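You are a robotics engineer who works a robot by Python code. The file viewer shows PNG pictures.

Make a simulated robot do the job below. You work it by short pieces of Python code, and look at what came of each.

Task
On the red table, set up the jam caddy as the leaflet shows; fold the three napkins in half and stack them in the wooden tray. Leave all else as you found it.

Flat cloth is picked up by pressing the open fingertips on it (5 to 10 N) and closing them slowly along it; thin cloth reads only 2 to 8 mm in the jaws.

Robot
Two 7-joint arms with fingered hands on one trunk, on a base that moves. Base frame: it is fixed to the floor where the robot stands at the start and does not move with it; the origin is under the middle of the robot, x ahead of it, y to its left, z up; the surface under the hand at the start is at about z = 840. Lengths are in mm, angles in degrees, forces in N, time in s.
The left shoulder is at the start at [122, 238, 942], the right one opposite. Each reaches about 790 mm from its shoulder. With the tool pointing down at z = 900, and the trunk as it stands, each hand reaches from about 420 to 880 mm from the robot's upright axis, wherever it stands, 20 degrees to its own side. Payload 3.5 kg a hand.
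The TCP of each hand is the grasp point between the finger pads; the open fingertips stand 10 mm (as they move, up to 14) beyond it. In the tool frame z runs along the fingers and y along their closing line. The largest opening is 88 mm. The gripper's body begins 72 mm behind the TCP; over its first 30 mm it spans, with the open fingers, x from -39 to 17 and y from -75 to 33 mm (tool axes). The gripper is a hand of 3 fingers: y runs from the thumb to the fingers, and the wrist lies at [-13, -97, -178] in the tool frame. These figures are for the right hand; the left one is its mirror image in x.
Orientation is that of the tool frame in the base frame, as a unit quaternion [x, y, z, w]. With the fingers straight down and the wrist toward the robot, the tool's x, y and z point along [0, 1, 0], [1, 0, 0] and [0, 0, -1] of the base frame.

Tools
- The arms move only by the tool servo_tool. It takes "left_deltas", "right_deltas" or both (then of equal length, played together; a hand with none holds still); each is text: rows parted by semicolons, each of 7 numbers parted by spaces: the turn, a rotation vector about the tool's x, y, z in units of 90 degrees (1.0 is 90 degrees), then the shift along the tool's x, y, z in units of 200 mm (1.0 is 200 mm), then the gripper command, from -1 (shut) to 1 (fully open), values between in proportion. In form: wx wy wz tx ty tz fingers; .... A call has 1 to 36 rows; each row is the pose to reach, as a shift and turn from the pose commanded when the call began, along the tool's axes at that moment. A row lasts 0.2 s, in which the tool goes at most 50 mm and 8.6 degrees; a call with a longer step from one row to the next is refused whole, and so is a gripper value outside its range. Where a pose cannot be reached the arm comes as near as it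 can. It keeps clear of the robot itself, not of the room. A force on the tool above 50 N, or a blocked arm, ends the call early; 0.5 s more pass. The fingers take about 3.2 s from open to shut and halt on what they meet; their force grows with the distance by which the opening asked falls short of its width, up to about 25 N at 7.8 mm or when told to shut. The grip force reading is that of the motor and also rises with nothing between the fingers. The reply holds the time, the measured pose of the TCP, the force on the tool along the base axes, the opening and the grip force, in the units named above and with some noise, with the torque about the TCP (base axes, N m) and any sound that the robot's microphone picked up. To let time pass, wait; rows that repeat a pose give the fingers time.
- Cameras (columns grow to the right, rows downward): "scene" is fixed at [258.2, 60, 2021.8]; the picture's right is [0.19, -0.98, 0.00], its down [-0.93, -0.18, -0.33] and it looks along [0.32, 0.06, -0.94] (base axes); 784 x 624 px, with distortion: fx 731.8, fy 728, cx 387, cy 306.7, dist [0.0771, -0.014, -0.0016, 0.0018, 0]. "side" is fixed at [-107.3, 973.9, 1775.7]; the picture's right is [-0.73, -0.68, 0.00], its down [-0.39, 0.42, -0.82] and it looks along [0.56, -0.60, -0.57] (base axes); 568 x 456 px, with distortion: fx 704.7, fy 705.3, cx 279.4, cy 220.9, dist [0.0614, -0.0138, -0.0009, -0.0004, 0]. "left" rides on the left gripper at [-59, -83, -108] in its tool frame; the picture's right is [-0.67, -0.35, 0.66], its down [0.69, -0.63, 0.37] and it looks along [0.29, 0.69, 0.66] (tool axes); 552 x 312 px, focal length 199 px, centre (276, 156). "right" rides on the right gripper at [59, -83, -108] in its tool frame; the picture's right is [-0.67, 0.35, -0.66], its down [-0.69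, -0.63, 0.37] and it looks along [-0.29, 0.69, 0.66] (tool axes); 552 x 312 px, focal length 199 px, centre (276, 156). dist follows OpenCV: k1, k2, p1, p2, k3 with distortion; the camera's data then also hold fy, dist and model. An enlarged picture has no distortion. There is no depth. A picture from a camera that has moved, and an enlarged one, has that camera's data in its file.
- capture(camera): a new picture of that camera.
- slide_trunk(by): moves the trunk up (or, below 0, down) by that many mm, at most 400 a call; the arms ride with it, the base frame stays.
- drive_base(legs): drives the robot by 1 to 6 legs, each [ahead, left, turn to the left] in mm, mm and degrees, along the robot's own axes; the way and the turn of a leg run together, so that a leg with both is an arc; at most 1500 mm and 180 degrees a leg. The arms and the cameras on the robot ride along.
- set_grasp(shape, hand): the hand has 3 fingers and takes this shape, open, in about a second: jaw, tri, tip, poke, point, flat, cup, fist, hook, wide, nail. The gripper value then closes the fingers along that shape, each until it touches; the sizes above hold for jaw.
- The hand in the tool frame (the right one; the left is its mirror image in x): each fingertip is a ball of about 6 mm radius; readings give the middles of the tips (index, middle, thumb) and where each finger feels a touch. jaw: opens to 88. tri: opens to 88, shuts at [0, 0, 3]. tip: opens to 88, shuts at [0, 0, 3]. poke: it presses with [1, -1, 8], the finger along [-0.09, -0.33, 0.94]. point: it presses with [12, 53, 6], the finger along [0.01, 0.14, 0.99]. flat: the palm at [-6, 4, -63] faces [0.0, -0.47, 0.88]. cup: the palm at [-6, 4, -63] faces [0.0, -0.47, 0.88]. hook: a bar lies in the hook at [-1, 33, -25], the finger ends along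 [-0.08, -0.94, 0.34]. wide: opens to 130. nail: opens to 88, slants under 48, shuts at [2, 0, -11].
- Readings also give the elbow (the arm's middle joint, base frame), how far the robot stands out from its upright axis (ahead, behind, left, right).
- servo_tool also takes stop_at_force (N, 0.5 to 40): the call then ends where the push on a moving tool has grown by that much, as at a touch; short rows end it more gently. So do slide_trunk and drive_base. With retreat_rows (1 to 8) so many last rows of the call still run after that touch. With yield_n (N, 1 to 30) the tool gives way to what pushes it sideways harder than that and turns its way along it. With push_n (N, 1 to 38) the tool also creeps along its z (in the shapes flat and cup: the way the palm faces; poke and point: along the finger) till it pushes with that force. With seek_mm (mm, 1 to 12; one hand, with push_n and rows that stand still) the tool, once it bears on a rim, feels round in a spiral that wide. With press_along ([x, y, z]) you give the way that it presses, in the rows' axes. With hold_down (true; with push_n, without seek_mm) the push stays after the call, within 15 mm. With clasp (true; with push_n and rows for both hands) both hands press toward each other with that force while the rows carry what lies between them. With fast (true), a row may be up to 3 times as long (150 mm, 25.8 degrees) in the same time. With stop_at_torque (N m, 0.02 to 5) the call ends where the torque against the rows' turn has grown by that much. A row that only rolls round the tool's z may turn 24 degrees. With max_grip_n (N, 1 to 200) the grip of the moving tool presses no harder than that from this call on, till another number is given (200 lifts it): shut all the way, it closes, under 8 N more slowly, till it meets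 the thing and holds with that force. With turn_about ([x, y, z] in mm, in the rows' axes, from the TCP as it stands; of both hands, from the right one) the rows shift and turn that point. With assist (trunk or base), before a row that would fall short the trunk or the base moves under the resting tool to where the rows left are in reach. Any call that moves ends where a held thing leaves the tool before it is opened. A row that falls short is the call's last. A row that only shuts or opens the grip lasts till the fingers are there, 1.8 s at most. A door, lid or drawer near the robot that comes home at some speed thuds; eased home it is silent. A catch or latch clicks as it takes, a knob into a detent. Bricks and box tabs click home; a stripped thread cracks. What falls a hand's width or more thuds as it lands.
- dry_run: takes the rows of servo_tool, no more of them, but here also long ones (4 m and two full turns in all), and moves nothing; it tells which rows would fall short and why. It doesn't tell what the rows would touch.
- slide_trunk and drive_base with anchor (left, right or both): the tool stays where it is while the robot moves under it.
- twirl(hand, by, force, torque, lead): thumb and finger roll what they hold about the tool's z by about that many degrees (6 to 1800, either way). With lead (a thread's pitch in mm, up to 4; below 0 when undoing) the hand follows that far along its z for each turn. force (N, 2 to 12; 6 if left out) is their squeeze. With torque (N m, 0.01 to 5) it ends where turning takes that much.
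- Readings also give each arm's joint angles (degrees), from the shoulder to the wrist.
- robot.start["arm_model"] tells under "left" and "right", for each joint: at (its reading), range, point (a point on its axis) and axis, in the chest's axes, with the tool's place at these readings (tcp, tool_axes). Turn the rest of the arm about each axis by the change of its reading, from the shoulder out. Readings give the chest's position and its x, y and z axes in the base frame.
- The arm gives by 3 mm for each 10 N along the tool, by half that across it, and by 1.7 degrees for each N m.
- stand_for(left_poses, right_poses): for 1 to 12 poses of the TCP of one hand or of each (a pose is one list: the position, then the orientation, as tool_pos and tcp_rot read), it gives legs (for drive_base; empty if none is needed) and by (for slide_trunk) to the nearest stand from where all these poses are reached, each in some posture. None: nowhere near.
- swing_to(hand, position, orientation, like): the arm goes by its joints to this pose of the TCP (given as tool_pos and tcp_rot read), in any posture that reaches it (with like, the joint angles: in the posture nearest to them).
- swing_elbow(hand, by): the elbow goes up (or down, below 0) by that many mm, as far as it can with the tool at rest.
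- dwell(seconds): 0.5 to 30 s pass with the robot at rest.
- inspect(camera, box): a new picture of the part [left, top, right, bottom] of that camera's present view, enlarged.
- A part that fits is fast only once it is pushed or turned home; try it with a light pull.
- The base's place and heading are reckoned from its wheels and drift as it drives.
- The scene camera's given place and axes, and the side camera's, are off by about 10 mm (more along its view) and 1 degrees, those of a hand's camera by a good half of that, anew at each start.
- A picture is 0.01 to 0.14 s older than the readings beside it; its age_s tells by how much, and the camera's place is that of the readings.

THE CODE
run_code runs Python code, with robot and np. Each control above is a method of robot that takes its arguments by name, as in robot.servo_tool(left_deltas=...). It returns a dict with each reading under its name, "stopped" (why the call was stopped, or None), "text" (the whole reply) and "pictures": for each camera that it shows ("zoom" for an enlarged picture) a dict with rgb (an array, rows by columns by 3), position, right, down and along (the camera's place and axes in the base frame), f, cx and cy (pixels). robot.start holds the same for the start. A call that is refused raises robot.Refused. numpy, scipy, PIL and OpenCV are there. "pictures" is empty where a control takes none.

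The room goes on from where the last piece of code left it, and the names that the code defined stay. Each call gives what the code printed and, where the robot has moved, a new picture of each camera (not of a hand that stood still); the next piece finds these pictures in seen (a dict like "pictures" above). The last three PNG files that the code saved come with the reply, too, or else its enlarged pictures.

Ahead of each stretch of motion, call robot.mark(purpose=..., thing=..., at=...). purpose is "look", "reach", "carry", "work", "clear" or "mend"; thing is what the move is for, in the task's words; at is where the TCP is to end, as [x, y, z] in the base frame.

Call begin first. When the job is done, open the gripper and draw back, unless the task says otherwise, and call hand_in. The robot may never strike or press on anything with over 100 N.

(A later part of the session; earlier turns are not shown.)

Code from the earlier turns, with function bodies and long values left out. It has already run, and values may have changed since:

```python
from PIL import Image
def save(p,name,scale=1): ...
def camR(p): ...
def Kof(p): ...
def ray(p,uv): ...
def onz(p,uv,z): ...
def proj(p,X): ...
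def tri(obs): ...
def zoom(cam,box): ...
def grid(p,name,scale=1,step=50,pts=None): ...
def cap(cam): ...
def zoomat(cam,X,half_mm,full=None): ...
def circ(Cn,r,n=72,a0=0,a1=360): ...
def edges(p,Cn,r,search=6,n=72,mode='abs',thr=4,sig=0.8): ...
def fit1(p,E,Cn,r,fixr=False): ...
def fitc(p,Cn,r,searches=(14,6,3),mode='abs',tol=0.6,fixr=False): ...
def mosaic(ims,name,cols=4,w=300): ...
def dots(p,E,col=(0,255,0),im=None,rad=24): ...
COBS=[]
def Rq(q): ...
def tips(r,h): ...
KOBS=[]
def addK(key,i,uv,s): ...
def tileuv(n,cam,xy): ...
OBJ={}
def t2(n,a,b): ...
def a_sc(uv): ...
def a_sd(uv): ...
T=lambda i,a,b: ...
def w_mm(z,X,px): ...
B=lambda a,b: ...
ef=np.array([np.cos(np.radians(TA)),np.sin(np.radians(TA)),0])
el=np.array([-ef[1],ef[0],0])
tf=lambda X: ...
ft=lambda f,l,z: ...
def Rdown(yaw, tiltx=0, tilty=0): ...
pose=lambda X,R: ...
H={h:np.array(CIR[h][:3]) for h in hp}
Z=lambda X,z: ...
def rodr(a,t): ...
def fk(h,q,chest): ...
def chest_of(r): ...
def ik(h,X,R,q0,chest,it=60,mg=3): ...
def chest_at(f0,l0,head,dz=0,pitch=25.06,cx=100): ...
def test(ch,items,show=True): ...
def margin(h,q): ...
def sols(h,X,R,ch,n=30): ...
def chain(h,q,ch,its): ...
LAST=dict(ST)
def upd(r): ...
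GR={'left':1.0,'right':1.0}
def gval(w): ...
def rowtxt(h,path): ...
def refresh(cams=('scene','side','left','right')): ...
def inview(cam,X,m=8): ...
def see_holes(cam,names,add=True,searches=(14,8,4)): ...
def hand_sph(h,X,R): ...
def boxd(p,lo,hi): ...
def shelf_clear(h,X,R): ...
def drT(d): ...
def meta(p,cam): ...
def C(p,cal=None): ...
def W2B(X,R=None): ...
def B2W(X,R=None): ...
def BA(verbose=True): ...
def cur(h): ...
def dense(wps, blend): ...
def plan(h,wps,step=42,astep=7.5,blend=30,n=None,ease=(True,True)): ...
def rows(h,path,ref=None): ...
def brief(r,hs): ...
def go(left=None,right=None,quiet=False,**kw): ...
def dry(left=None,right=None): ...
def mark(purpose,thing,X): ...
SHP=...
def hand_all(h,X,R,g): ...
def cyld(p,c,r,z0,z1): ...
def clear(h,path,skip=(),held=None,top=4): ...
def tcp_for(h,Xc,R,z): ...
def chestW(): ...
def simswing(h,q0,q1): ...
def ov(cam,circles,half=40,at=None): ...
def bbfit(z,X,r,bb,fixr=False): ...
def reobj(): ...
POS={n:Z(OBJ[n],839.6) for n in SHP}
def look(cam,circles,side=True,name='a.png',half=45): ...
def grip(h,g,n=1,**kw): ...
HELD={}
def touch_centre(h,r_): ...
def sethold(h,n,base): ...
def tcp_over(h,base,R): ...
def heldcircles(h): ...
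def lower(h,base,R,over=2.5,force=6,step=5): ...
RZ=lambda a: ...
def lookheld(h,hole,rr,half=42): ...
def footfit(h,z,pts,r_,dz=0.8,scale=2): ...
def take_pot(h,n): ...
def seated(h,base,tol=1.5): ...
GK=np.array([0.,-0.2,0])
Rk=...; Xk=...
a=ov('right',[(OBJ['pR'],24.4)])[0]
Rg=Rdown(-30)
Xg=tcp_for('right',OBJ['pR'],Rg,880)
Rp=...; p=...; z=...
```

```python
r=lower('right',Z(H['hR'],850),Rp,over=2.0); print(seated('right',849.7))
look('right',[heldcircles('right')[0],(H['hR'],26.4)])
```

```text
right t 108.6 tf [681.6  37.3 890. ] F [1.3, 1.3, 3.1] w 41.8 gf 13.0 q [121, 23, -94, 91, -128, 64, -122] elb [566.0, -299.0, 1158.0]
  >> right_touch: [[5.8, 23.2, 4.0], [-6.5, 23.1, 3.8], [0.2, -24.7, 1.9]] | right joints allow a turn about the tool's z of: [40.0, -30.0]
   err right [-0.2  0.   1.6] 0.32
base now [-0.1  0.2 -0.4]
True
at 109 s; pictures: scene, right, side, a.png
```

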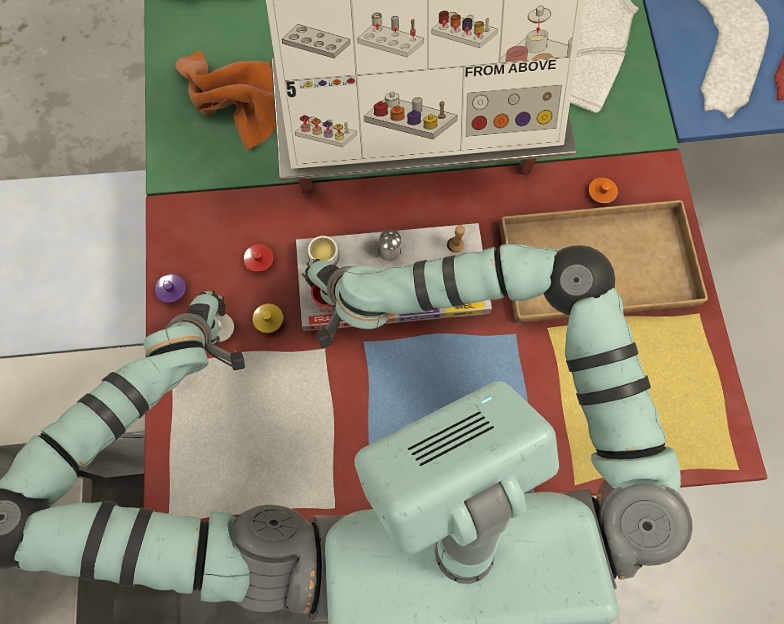

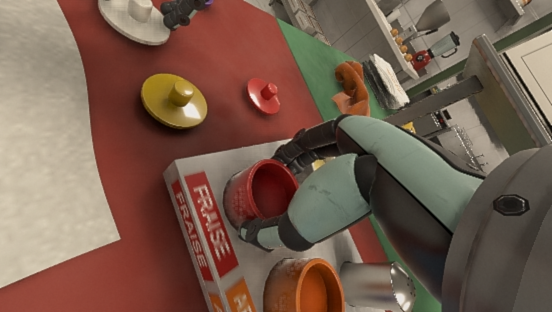

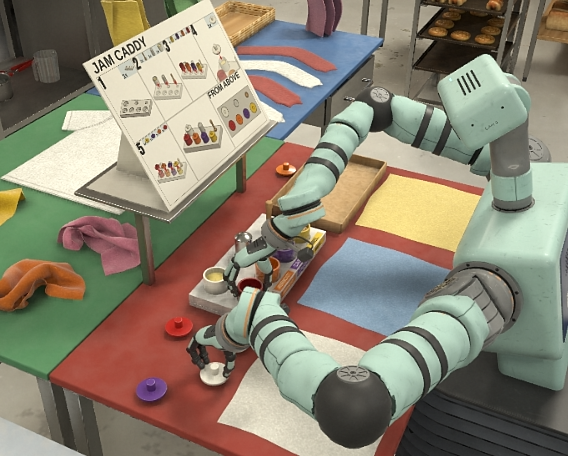

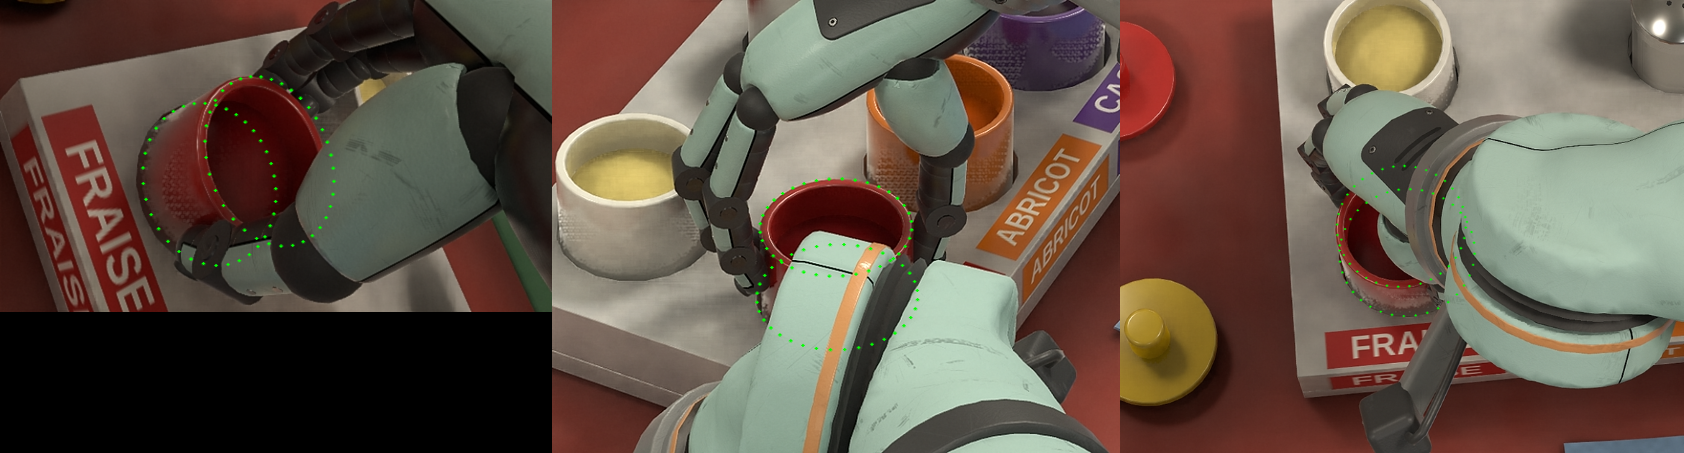

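```python
COBS.append(('hR',z,np.repeat(np.array([(263,350),(270,290),(292,245),(330,205),(380,178),(270,410),(295,470),(335,515),(390,542),(440,546)])/2,2,axis=0)))
zz=zoomat('right',heldcircles('right')[0][0],45); Xc=heldcircles('right')[0][0]
Cn,uv=bbfit(zz,Xc,24.4,(195,None,74,None),fixr=True)
KOBS.append((W2B(Xc)[0],zz,uv,0.6,1)); BA(); print(OBJ['kO'],OBJ['lO'])
POS['pR']=Z(H['hR'],850); HELD.pop('right',None); POS['lO']=Z(OBJ['lO'],839.6)
X0,R0=cur('right')
RkO=Rdown(-18); XkO=Z(OBJ['kO']-RkO@GK,863.5)
def pth(): return plan('right',[(X0+[0,0,48],R0),(ft(655,-110,950),Rdown(18),gval(54)),(ft(700,-400,940),Rdown(-10),gval(36)),(Z(XkO,912),RkO,gval(34)),(Z(XkO,866),RkO)],blend=[0,18,60,90,22,0],step=44,astep=8)
GR['right']=gval(62); p=pth(); clear('right',p,top=6); ok=dry(right=p)
```

```text
fit [-3.2  0.7  0. ] r 24.4 res [ 0. -0.]
scene [0.13, -0.38, 0.53, -7.11, 3.13, -16.39]
side [-0.05, -0.28, 0.56, 1.92, 1.96, -6.06]
left [0.31, 0.02, -0.19, 1.7, -3.61, 9.35]
right [-0.09, 0.37, -0.04, 4.8, -1.67, 0.14]
drift {0: [0.0, 0.0, 0.0], 1: [-1.51, 0.86, 0.11]}
hD [780.8, 39.9, 869.6, 14.5]; hO [663.4, 162.9, 869.6, 26.4]; hP [685.7, 90.2, 869.6, 26.4]; hR [641.0, 235.7, 869.6, 26.5]; hS [747.3, 148.9, 869.6, 19.5]; hW [713.7, 258.0, 869.6, 26.5]; hY [708.0, 17.5, 869.6, 26.5]; 
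views [('l', [-0.0, -0.01, 0.02, 0.09, -0.09, 0.01]), ('l', [-0.02, 0.0, 0.02, -0.01, -0.1, 0.05]), ('l', [0.02, 0.02, -0.02, -0.01, 0.06, -0.07]), ('l', [-0.0, -0.02, -0.01, -0.14, -0.06, 0.03]), ('l', [0.02, -0.03, -0.0, -0.09, -0.28, -0.21]), ('l', [0.02, 0.0, -0.01, -0.11, 0.03, -0.01]), ('r', [-0.01, -0.01, -0.01, 0.04, 0.1, 0.04]), ('r', [0.01, 0.02, 0.02, -0.17, 0.01, 0.01]), ('r', [0.0, -0.04, 0.01, 0.33, -0.04, 0.09]), ('r', [-0.01, -0.01, -0.03, 0.06, 0.05, -0.03]), ('r', [-0.01, 0.05, -0.02, -0.04, 0.25, -0.1])]
[('tip', 'left', 0.58), ('tip', 'left', 1.63), ('tip', 'right', 1.28), ('tip', 'right', 0.88), ('tip', 'side', 0.87), ('tip', 'side', 1.2), ('tip', 'side', 2.04), ('tip', 'side', 0.82), ('tip', 'side', 0.89), ('tip', 'scene', 0.65), ('tip', 'scene', 2.02), ('tip', 'right', 1.65)]
cost 36.294065276802954
[ 947.3 -203.3  866.6] [ 947.2 -203.3  850.3]
clear right [('lO', (3, 18)), ('pR', (5, 1)), ('pW', (7, 1)), ('caddy', (13, 1)), ('table', (14, 18)), ('trayF', (16, 18))]
dry 18 every row is in reach
at 109 s; pictures: scene, side, 434_zoom.png
```

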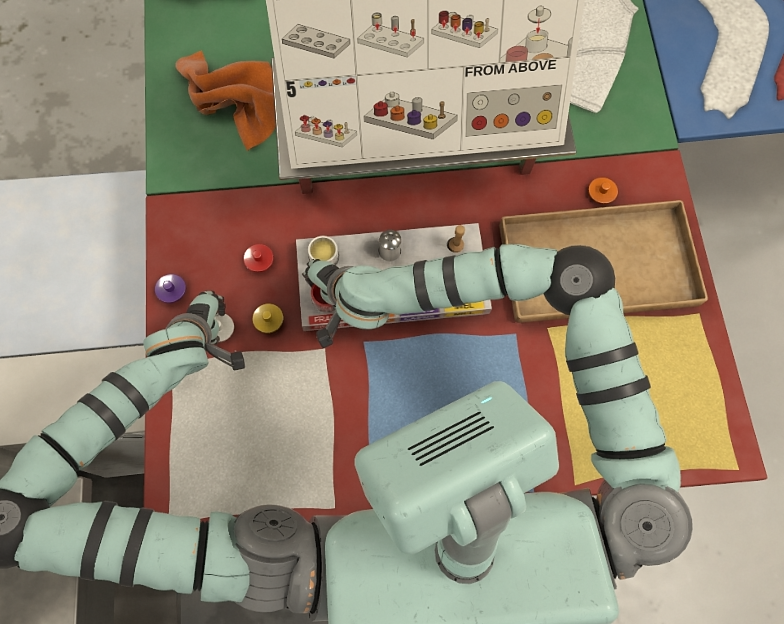

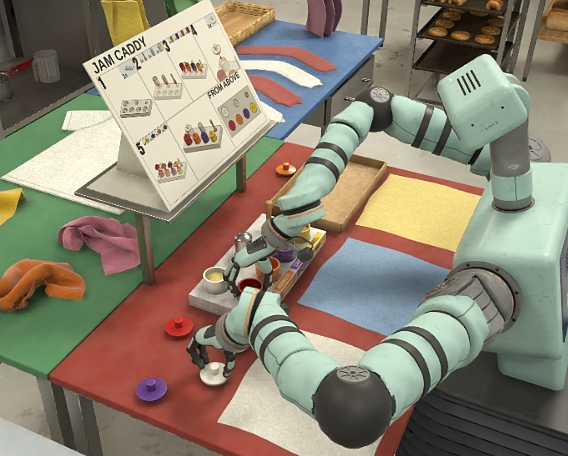

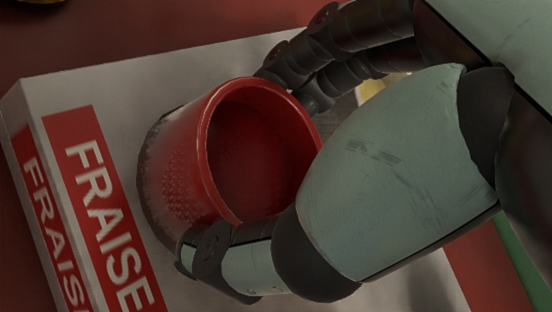

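```python
def pth(): return plan('right',[(X0+[0,0,48],R0),(ft(655,-110,950),Rdown(18),gval(54)),(ft(700,-400,940),Rdown(-10),gval(36)),(Z(XkO,912),RkO,gval(34)),(Z(XkO,867),RkO)],blend=[0,18,60,90,22,0],step=44,astep=8)
mark('clear','red jam pot',X0+[0,0,48]); grip('right',gval(62))
mark('reach','orange lid',XkO); go(right=pth()); print(LAST['right_fingertips'])
look('right',[(OBJ['kO'],7),(OBJ['lO'],25.8)])
HO=dict(pW='hW',pR='hR',pO='hO',pP='hP',pY='hY')
ims=[];RZm={}
for n,h in HO.items():
    z=zoomat('scene',Z(H[h],899.7),20); RZm[n]=z; u,v=np.round(proj(C(z),Z(H[h],899.7))).astype(int)
    im=dots(z,proj(C(z),circ(Z(H[h],899.5),24.4,36)),rad=12); ims.append(im[v-120:v+140,u-130:u+130])
Image.fromarray(np.hstack(ims)).resize((1950,390),Image.LANCZOS).save('b.png')
```

```text
right t 109.8 tf [682.1  37.4 888.2] F [0.0, 1.8, 2.2] w 63.7 gf 0.0 q [121, 23, -94, 91, -128, 64, -122] elb [567.0, -299.0, 1157.0]
  >> left_mean force: [1.64, 0.64, -0.03] | right_mean force: [0.37, 1.38, 3.15] | right joints allow a turn about the tool's z of: [40.0, -30.0]
   tips [[7.9, 36.8, 4.3], [-6.5, 37.1, 3.5], [-0.6, -37.9, 3.7]]
right t 114.5 tf [ 848.1 -472.2  866.6] F [-0.6, -0.7, 2.0] w 34.9 gf 0.1 q [106, 72, -104, 81, -120, 54, -132] elb [491.0, -550.0, 1137.0]
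  >> right joints allow a turn about the tool's z of: [90.0, -20.0]
   err right [ 2.   1.2 -0.4] 0.26
[[7.1, 23.2, 3.5], [-7.3, 22.7, 2.8], [-0.8, -24.0, 1.6]]
at 115 s; pictures: scene, right, side, a.png, b.png
```

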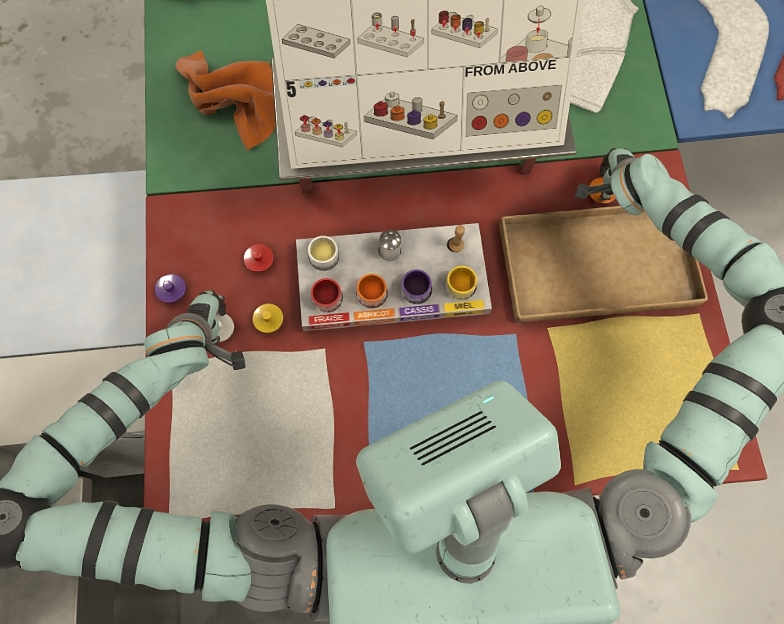

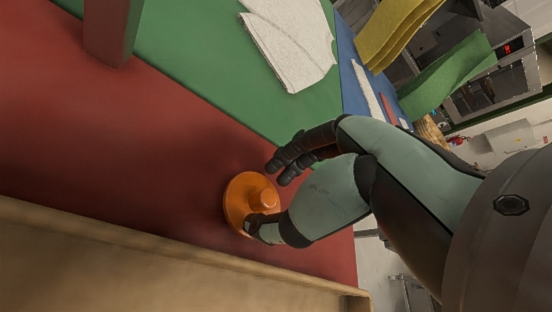

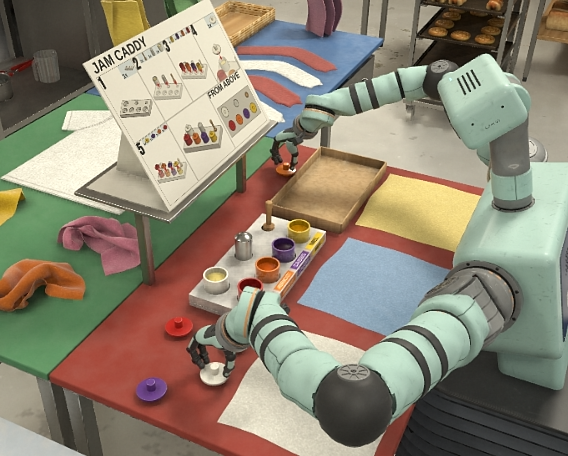

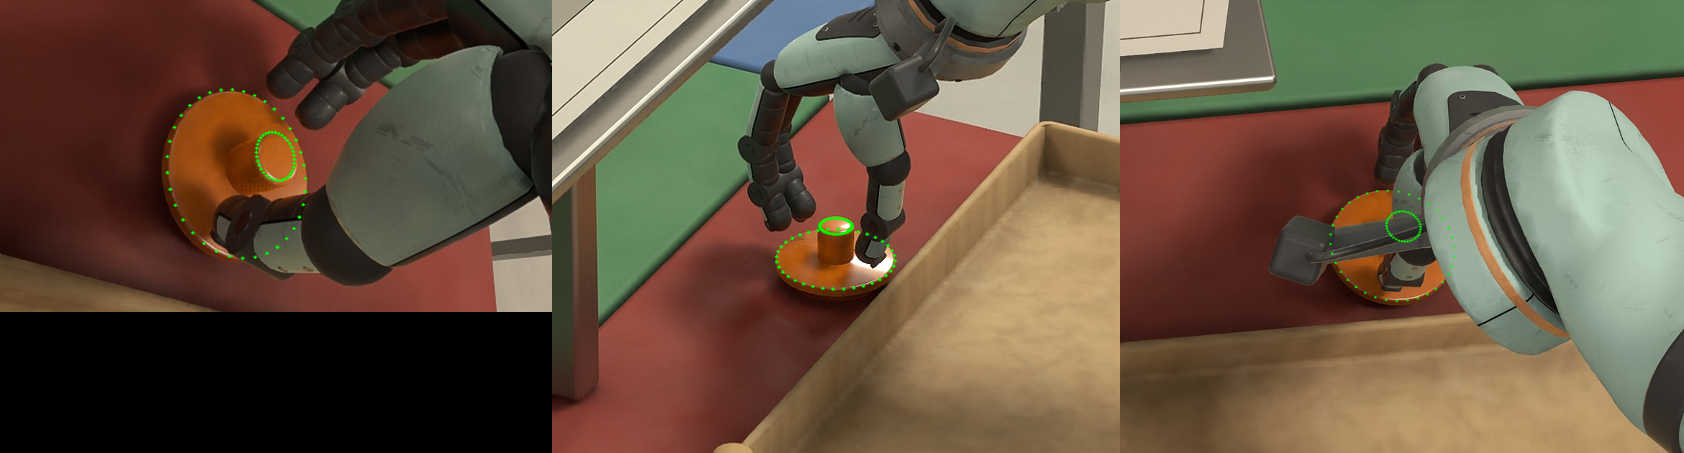

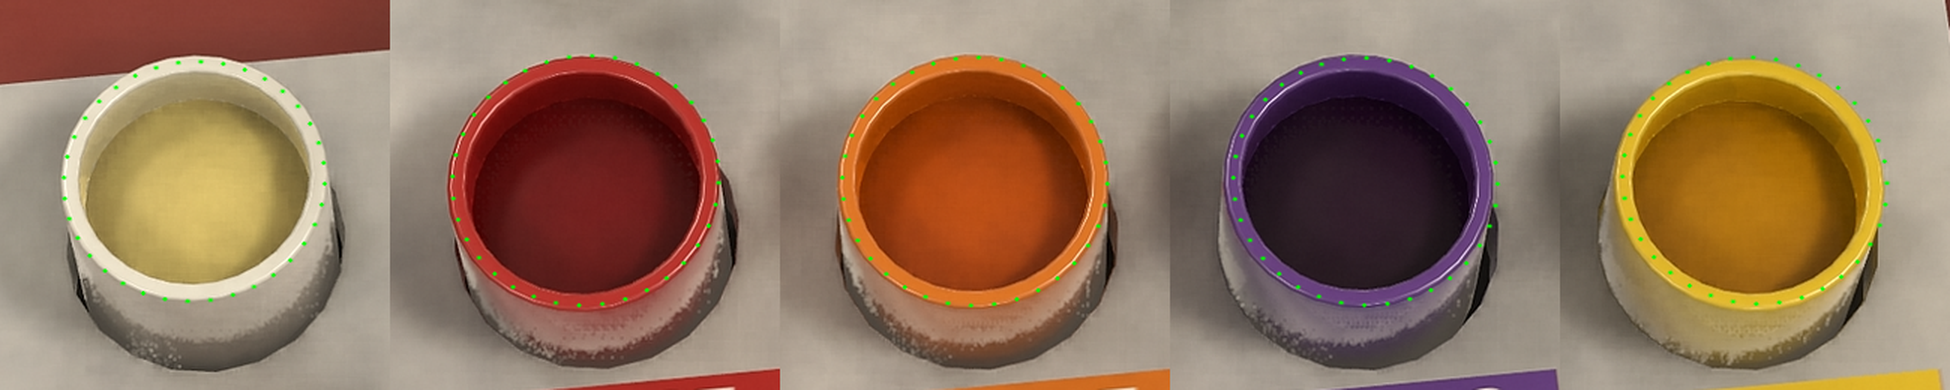

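```python
RIM={}
for n,bb in dict(pW=(62,330,55,302),pR=(58,332,55,307),pO=(57,330,54,307),pP=(54,325,54,306),pY=(54,324,58,309)).items():
    z=RZm[n]; u,v=np.round(proj(C(z),Z(H[HO[n]],899.7))).astype(int)
    RIM[n],_=bbfit(z,Z(H[HO[n]],899.4),24.6,np.array(bb)/1.5+[u-130,u-130,v-120,v-120]); POS[n]=Z(RIM[n],850)
SHP.update({n:[(26,5.5,11.2),(8,0,27.7),(20,0,6)] for n in ('lW','lP','lY','lO','lR')})
def take_lid(h,n,R):
    Xk=Z(OBJ['k'+n[1]]-R@GK,863.3)
    r=go(**{h:[(Xk,R,gval(30)),(Xk,R,gval(24)),(Xk,R,-1)]},max_grip_n=6); print(LAST[h+'_fingertips'])
    c=touch_centre(h,7.6); print('moved',c-OBJ['k'+n[1]][:2]); sethold(h,n,Z(c,839.6))
    look(h,[(Z(c,867),7),(Z(c,850.4),25.8)])
mark('reach','white lid',Xk)
take_lid('left','lW',Rk)
```

```text
fit [ 0.7 -0.2  0. ] r 25.1 res [-0.1  0.1  0.1 -0.1]
fit [-0.1  0.1  0. ] r 24.87 res [ 0.8 -0.8 -0.9  0.9]
fit [0.2 0.3 0. ] r 25.0 res [ 0.4 -0.4 -0.5  0.5]
fit [0.2 1.1 0. ] r 24.96 res [ 0.2 -0.2 -0.3  0.3]
fit [-0.7  1.   0. ] r 24.86 res [ 0.2 -0.2 -0.2  0.2]
left t 116.4 tf [653.3 224.1 863.5] F [0.8, 0.5, 0.3] w 7.6 gf 4.6 q [58, 103, -54, 129, 77, -55, 70] elb [340.0, 414.0, 1126.0]
  >> left_mean force: [1.03, 0.18, 0.43] | left_touch: [[-4.7, 6.0, 4.1], [5.1, 6.8, 2.6], [-0.5, -7.8, 3.5]] | right_mean force: [-0.3, -0.88, 2.56] | left joints allow a turn about the tool's z of: [120.0, -70.0]
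   err left [-0.7 -0.4  0.2] 0.16
[[-7.2, 9.6, 4.3], [6.5, 11.4, 3.1], [0.5, -12.5, 3.9]]
touch centre [0.6 0.2 0. ] res [0.2 0.4 0.5]
moved [-0.5  0.2]
at 116 s; pictures: scene, left, side, a.png
```

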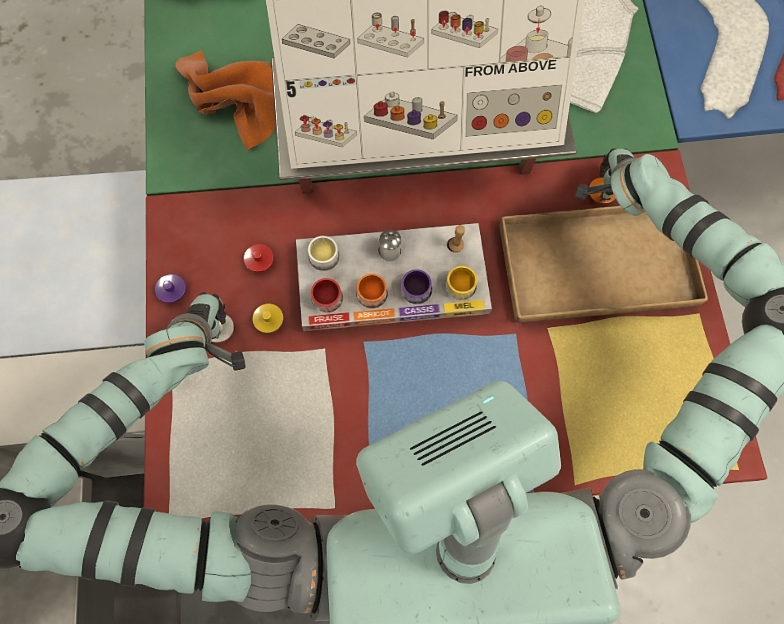

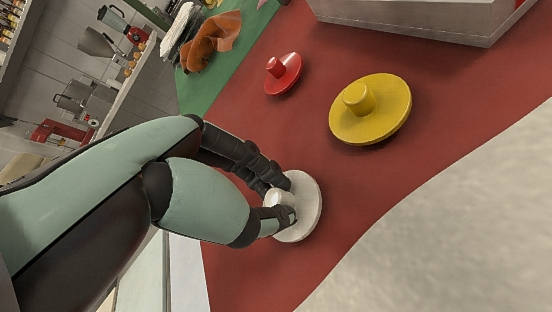

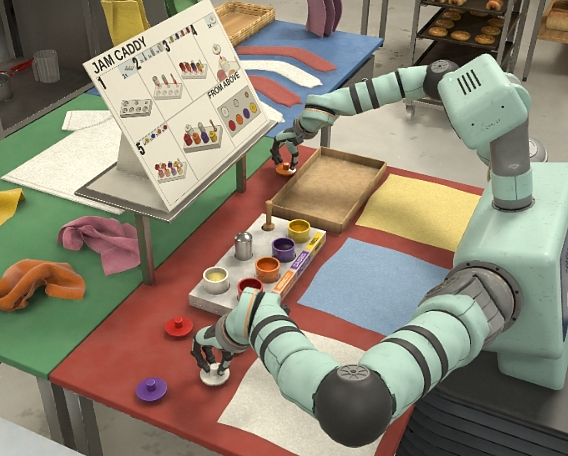

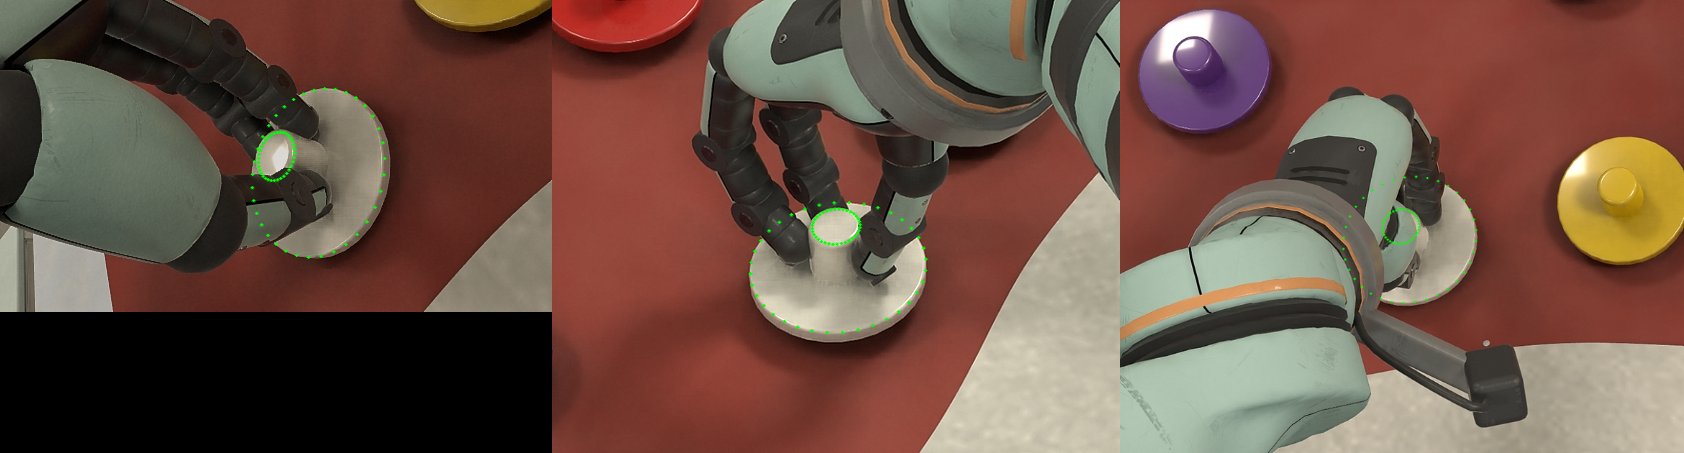

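```python
def looklid(h,pot):
    n,off=HELD[h]; X,R=cur(h); b=X+R@off
    cs=[(b+[0,0,10.8],25.8),(b+[0,0,27.3],7),(RIM[pot],24.8)]
    look(h,cs,half=45)
    z=zoomat(h,b+[0,0,4],36); im=z['rgb'].copy()
    for X,r_ in cs: dots(z,proj(C(z),circ(X,r_,36)),im=im,rad=12)
    Image.fromarray(im).resize((1104,624),Image.LANCZOS).save('b.png'); return z
X0,R0=cur('left'); Rp=Rdown(-15); Xh=tcp_over('left',Z(RIM['pW'],907),Rp)
p=plan('left',[(X0+[0,0,45],R0),(ft(715,125,944),Rdown(-10)),(Z(Xh,944),Rp),(Xh,Rp)],blend=[0,22,50,12,0],step=38)
clear('left',p,held=HELD['left'],top=6)
mark('carry','white lid',tcp_over('left',Z(RIM['pW'],893.6),Rp))
if dry(p):
    go(p); print(LAST['left_fingertips']); z=looklid('left','pW')
```

```text
clear left [('table*', (4, 1)), ('pW*', (6, 10)), ('table', (16, 1)), ('pW', (18, 10)), ('shelf', (26, 9)), ('pR*', (29, 10))]
dry 10 every row is in reach
left t 119.4 tf [758.4  36.4 931.5] F [1.1, 0.1, 0.9] w 10.1 gf 6.1 q [85, 63, -55, 108, 90, -88, 76] elb [513.0, 314.0, 1066.0]
  >> left_touch: [[-4.5, 4.9, 2.6], [4.8, 7.5, 2.5], [1.0, -6.5, 2.0]] | left joints allow a turn about the tool's z of: [110.0, -110.0]
   err left [-0.   0.4  0.6] 0.33
[[-7.8, 7.1, 3.0], [7.8, 11.0, 3.2], [-0.7, -11.6, 1.6]]
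at 119 s; pictures: scene, left, side, a.png, b.png
```

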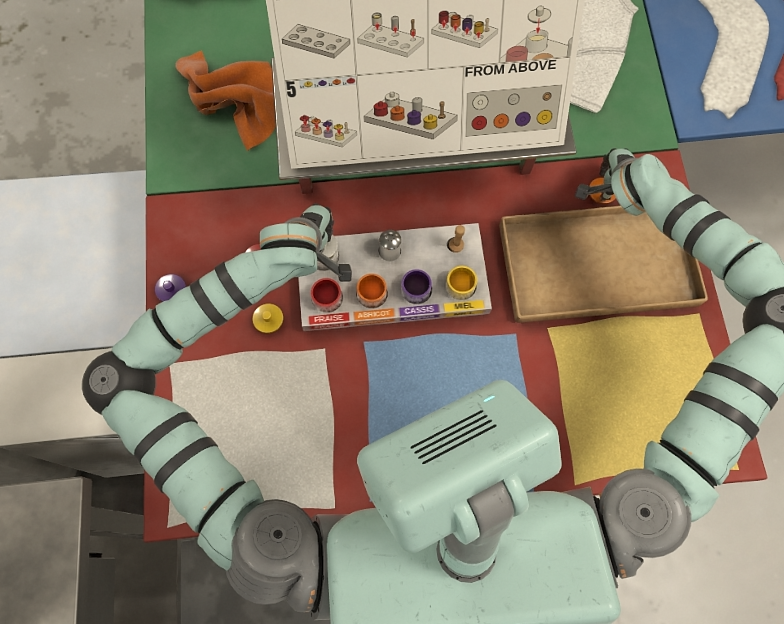

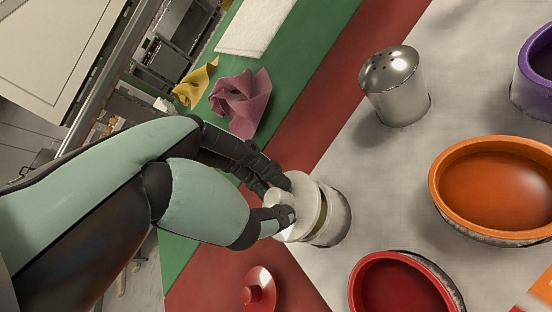

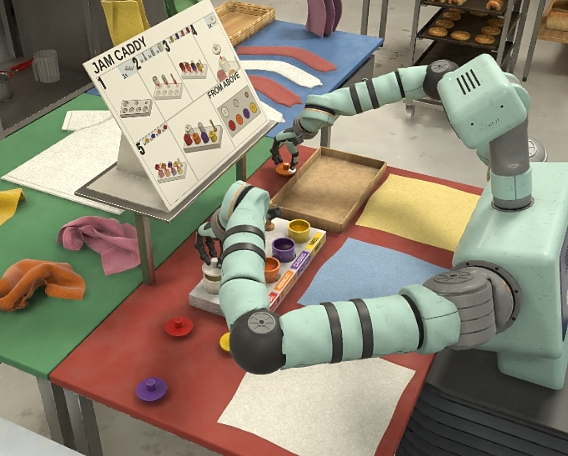

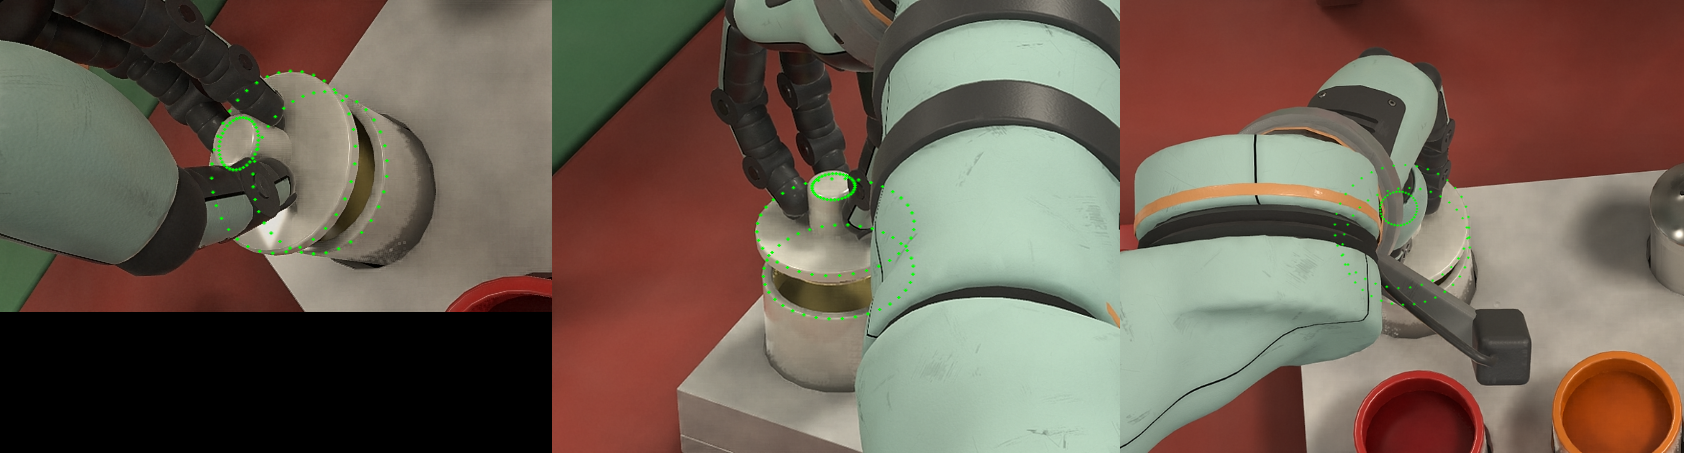

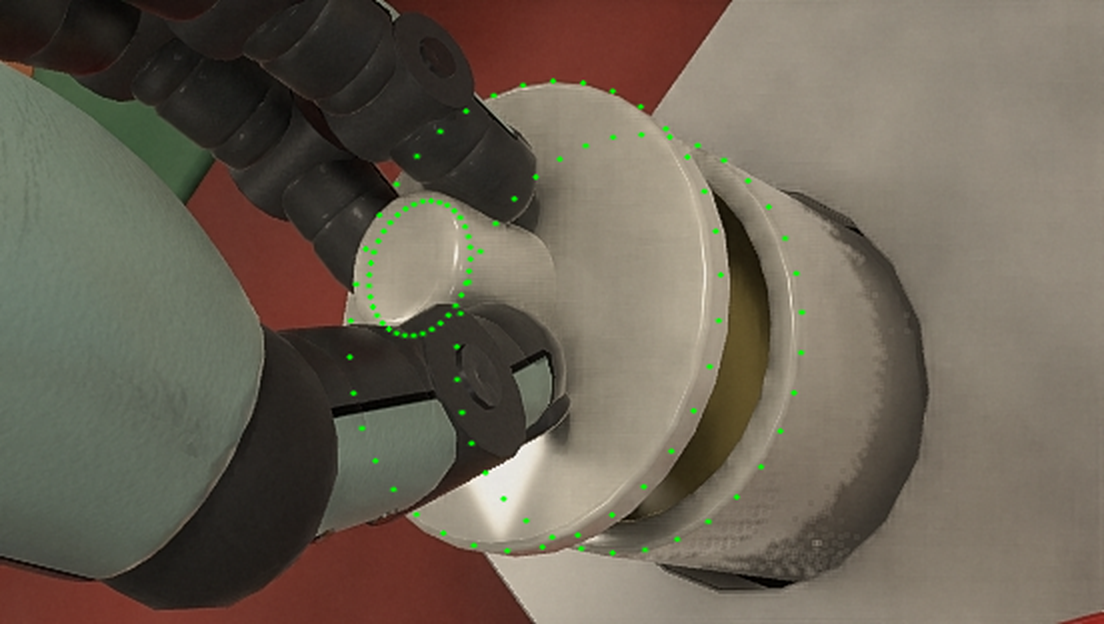

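```python
def lidfix(h,z,bb):
    n,off=HELD[h]; X,R=cur(h); b=X+R@off
    Cn,_=bbfit(z,b+[0,0,10.8],25.7,[None if v is None else v/2 for v in bb],fixr=True); sethold(h,n,Z(Cn,b[2]))
lidfix('left',z,(345,712,82,546))
r=lower('left',Z(RIM['pW'],893.6),Rp,over=2.5,force=5,step=3.5)
z=looklid('left','pW')
```

```text
fit [0.7 0.7 0. ] r 25.7 res [ 0.1 -0.1 -0.4  0.3]
left t 120.7 tf [757.6  35.2 915.7] F [0.4, 0.7, 1.7] w 10.1 gf 6.4 q [84, 62, -56, 108, 87, -87, 77] elb [514.0, 313.0, 1058.0]
  >> left_touch: [[-5.2, 4.5, 3.1], [4.7, 6.7, 3.7], [0.4, -7.2, 2.5]] | left joints allow a turn about the tool's z of: [120.0, -110.0]
   err left [ 0.3 -0.2  0.7] 0.12
base now [ 0.2 -0.2 -1.8]
at 121 s; pictures: scene, left, side, a.png, b.png
```

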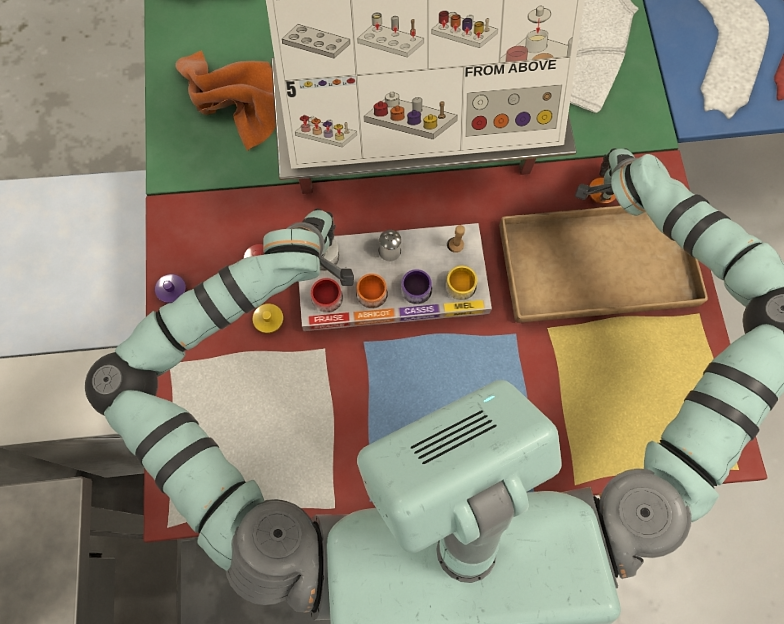

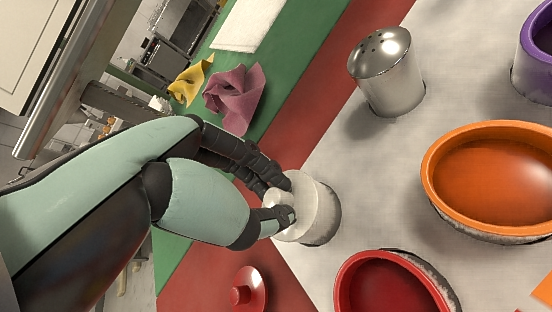

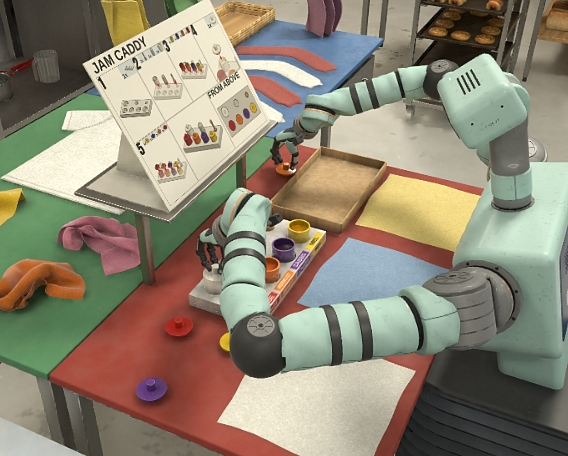

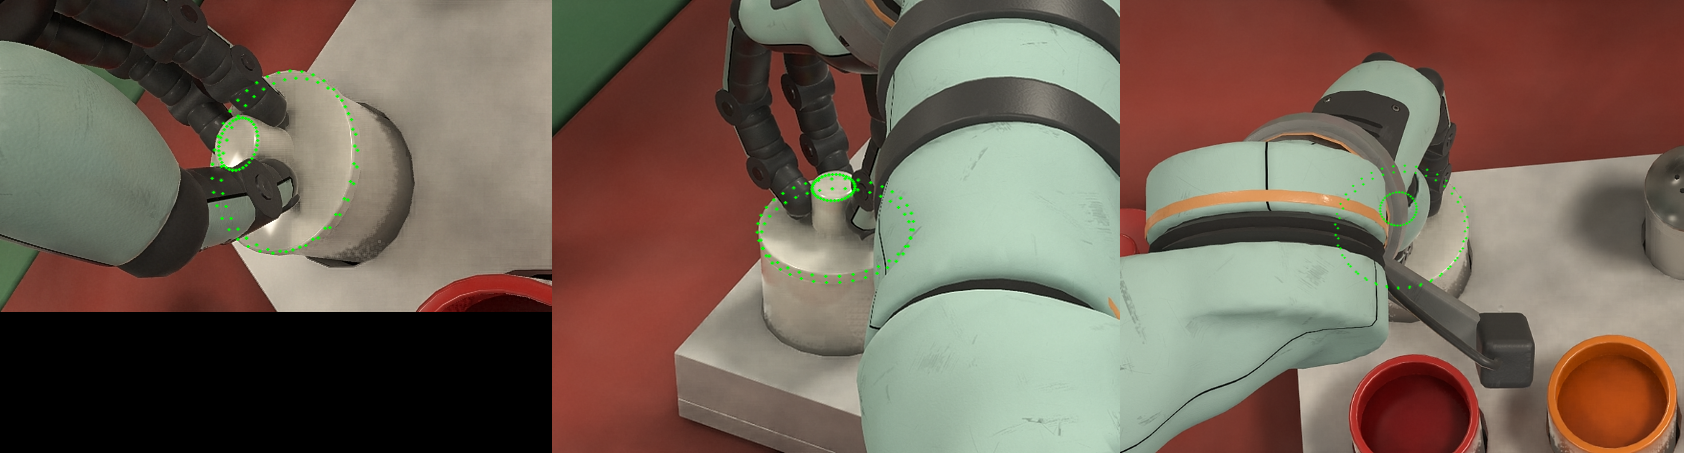

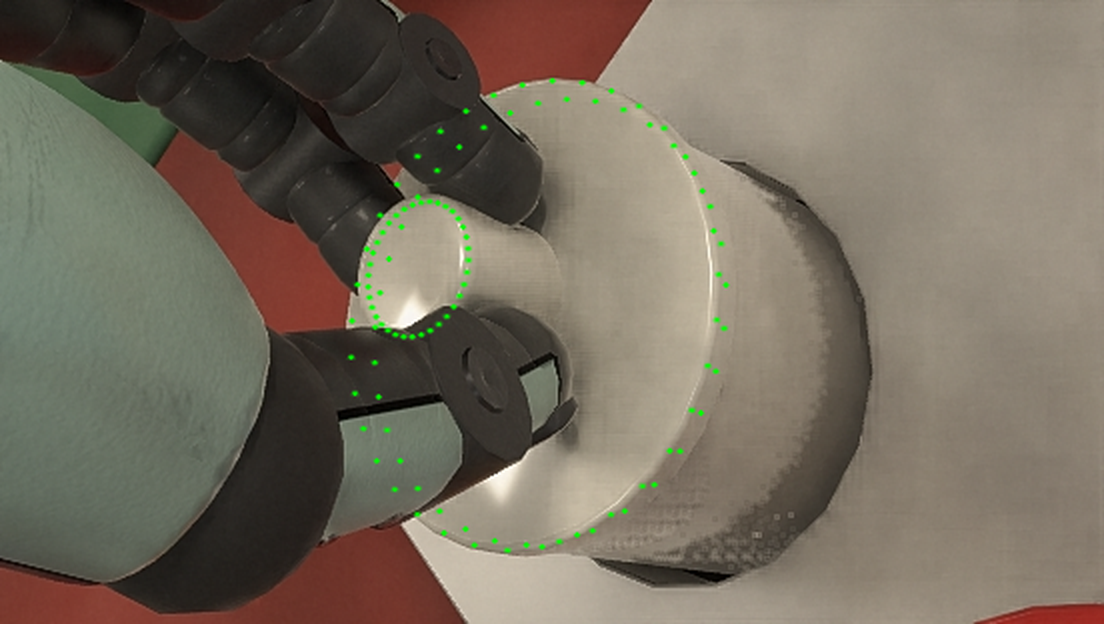

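```python
LIDZ=892.3
POS['lW']=Z(RIM['pW'],LIDZ); HELD.pop('left',None)
X0,R0=cur('left')
Rk=Rdown(-10); Xk=Z(OBJ['kY']-Rk@GK,863.5)
def pth(): return plan('left',[(X0+[0,0,30],R0),(Z(Xk,935)+ef*10-el*12,Rk),(Z(Xk,900),Rk),(Z(Xk,867),Rk)],blend=[0,12,30,12,0],step=34,astep=8)
GR['left']=gval(34); p=pth(); clear('left',p,top=6)
if dry(p):
    mark('clear','white lid',X0+[0,0,30]); grip('left',gval(34))
    mark('reach','yellow lid',Xk); go(pth())
    look('left',[(OBJ['kY'],7),(OBJ['lY'],25.8)])
    refresh(['scene','side']); a=ov('side',[(Z(RIM['pW'],903),25.8)],half=25)[0]; b=ov('scene',[(Z(RIM['pW'],903),25.8)],half=25)[0]
    Image.fromarray(np.hstack([a,b[90:543]])).save('b.png')
```

```text
clear left [('lY', (4, 9)), ('lW', (5, 1)), ('pW', (8, 1)), ('table', (15, 9)), ('pR', (25, 1)), ('shelf', (30, 1))]
dry 9 every row is in reach
left t 122.1 tf [757.8  35.1 915.1] F [0.0, 0.4, 1.1] w 33.5 gf 0.0 q [83, 62, -56, 108, 87, -87, 76] elb [514.0, 313.0, 1058.0]
  >> left_mean force: [0.17, 0.52, 1.46] | right_mean force: [-0.34, -0.35, 0.61] | left joints allow a turn about the tool's z of: [120.0, -110.0]
   tips [[-6.7, 23.5, 4.0], [6.9, 22.4, 2.9], [-0.3, -23.8, 1.7]]
left t 124.9 tf [661.9 141.4 866.6] F [0.0, 1.5, 2.1] w 33.8 gf 0.0 q [64, 88, -52, 131, 78, -73, 80] elb [399.0, 400.0, 1079.0]
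  >> left joints allow a turn about the tool's z of: [120.0, -60.0]
   err left [-0.7  0.5 -0.4] 0.21
at 125 s; pictures: scene, left, side, a.png, b.png
```

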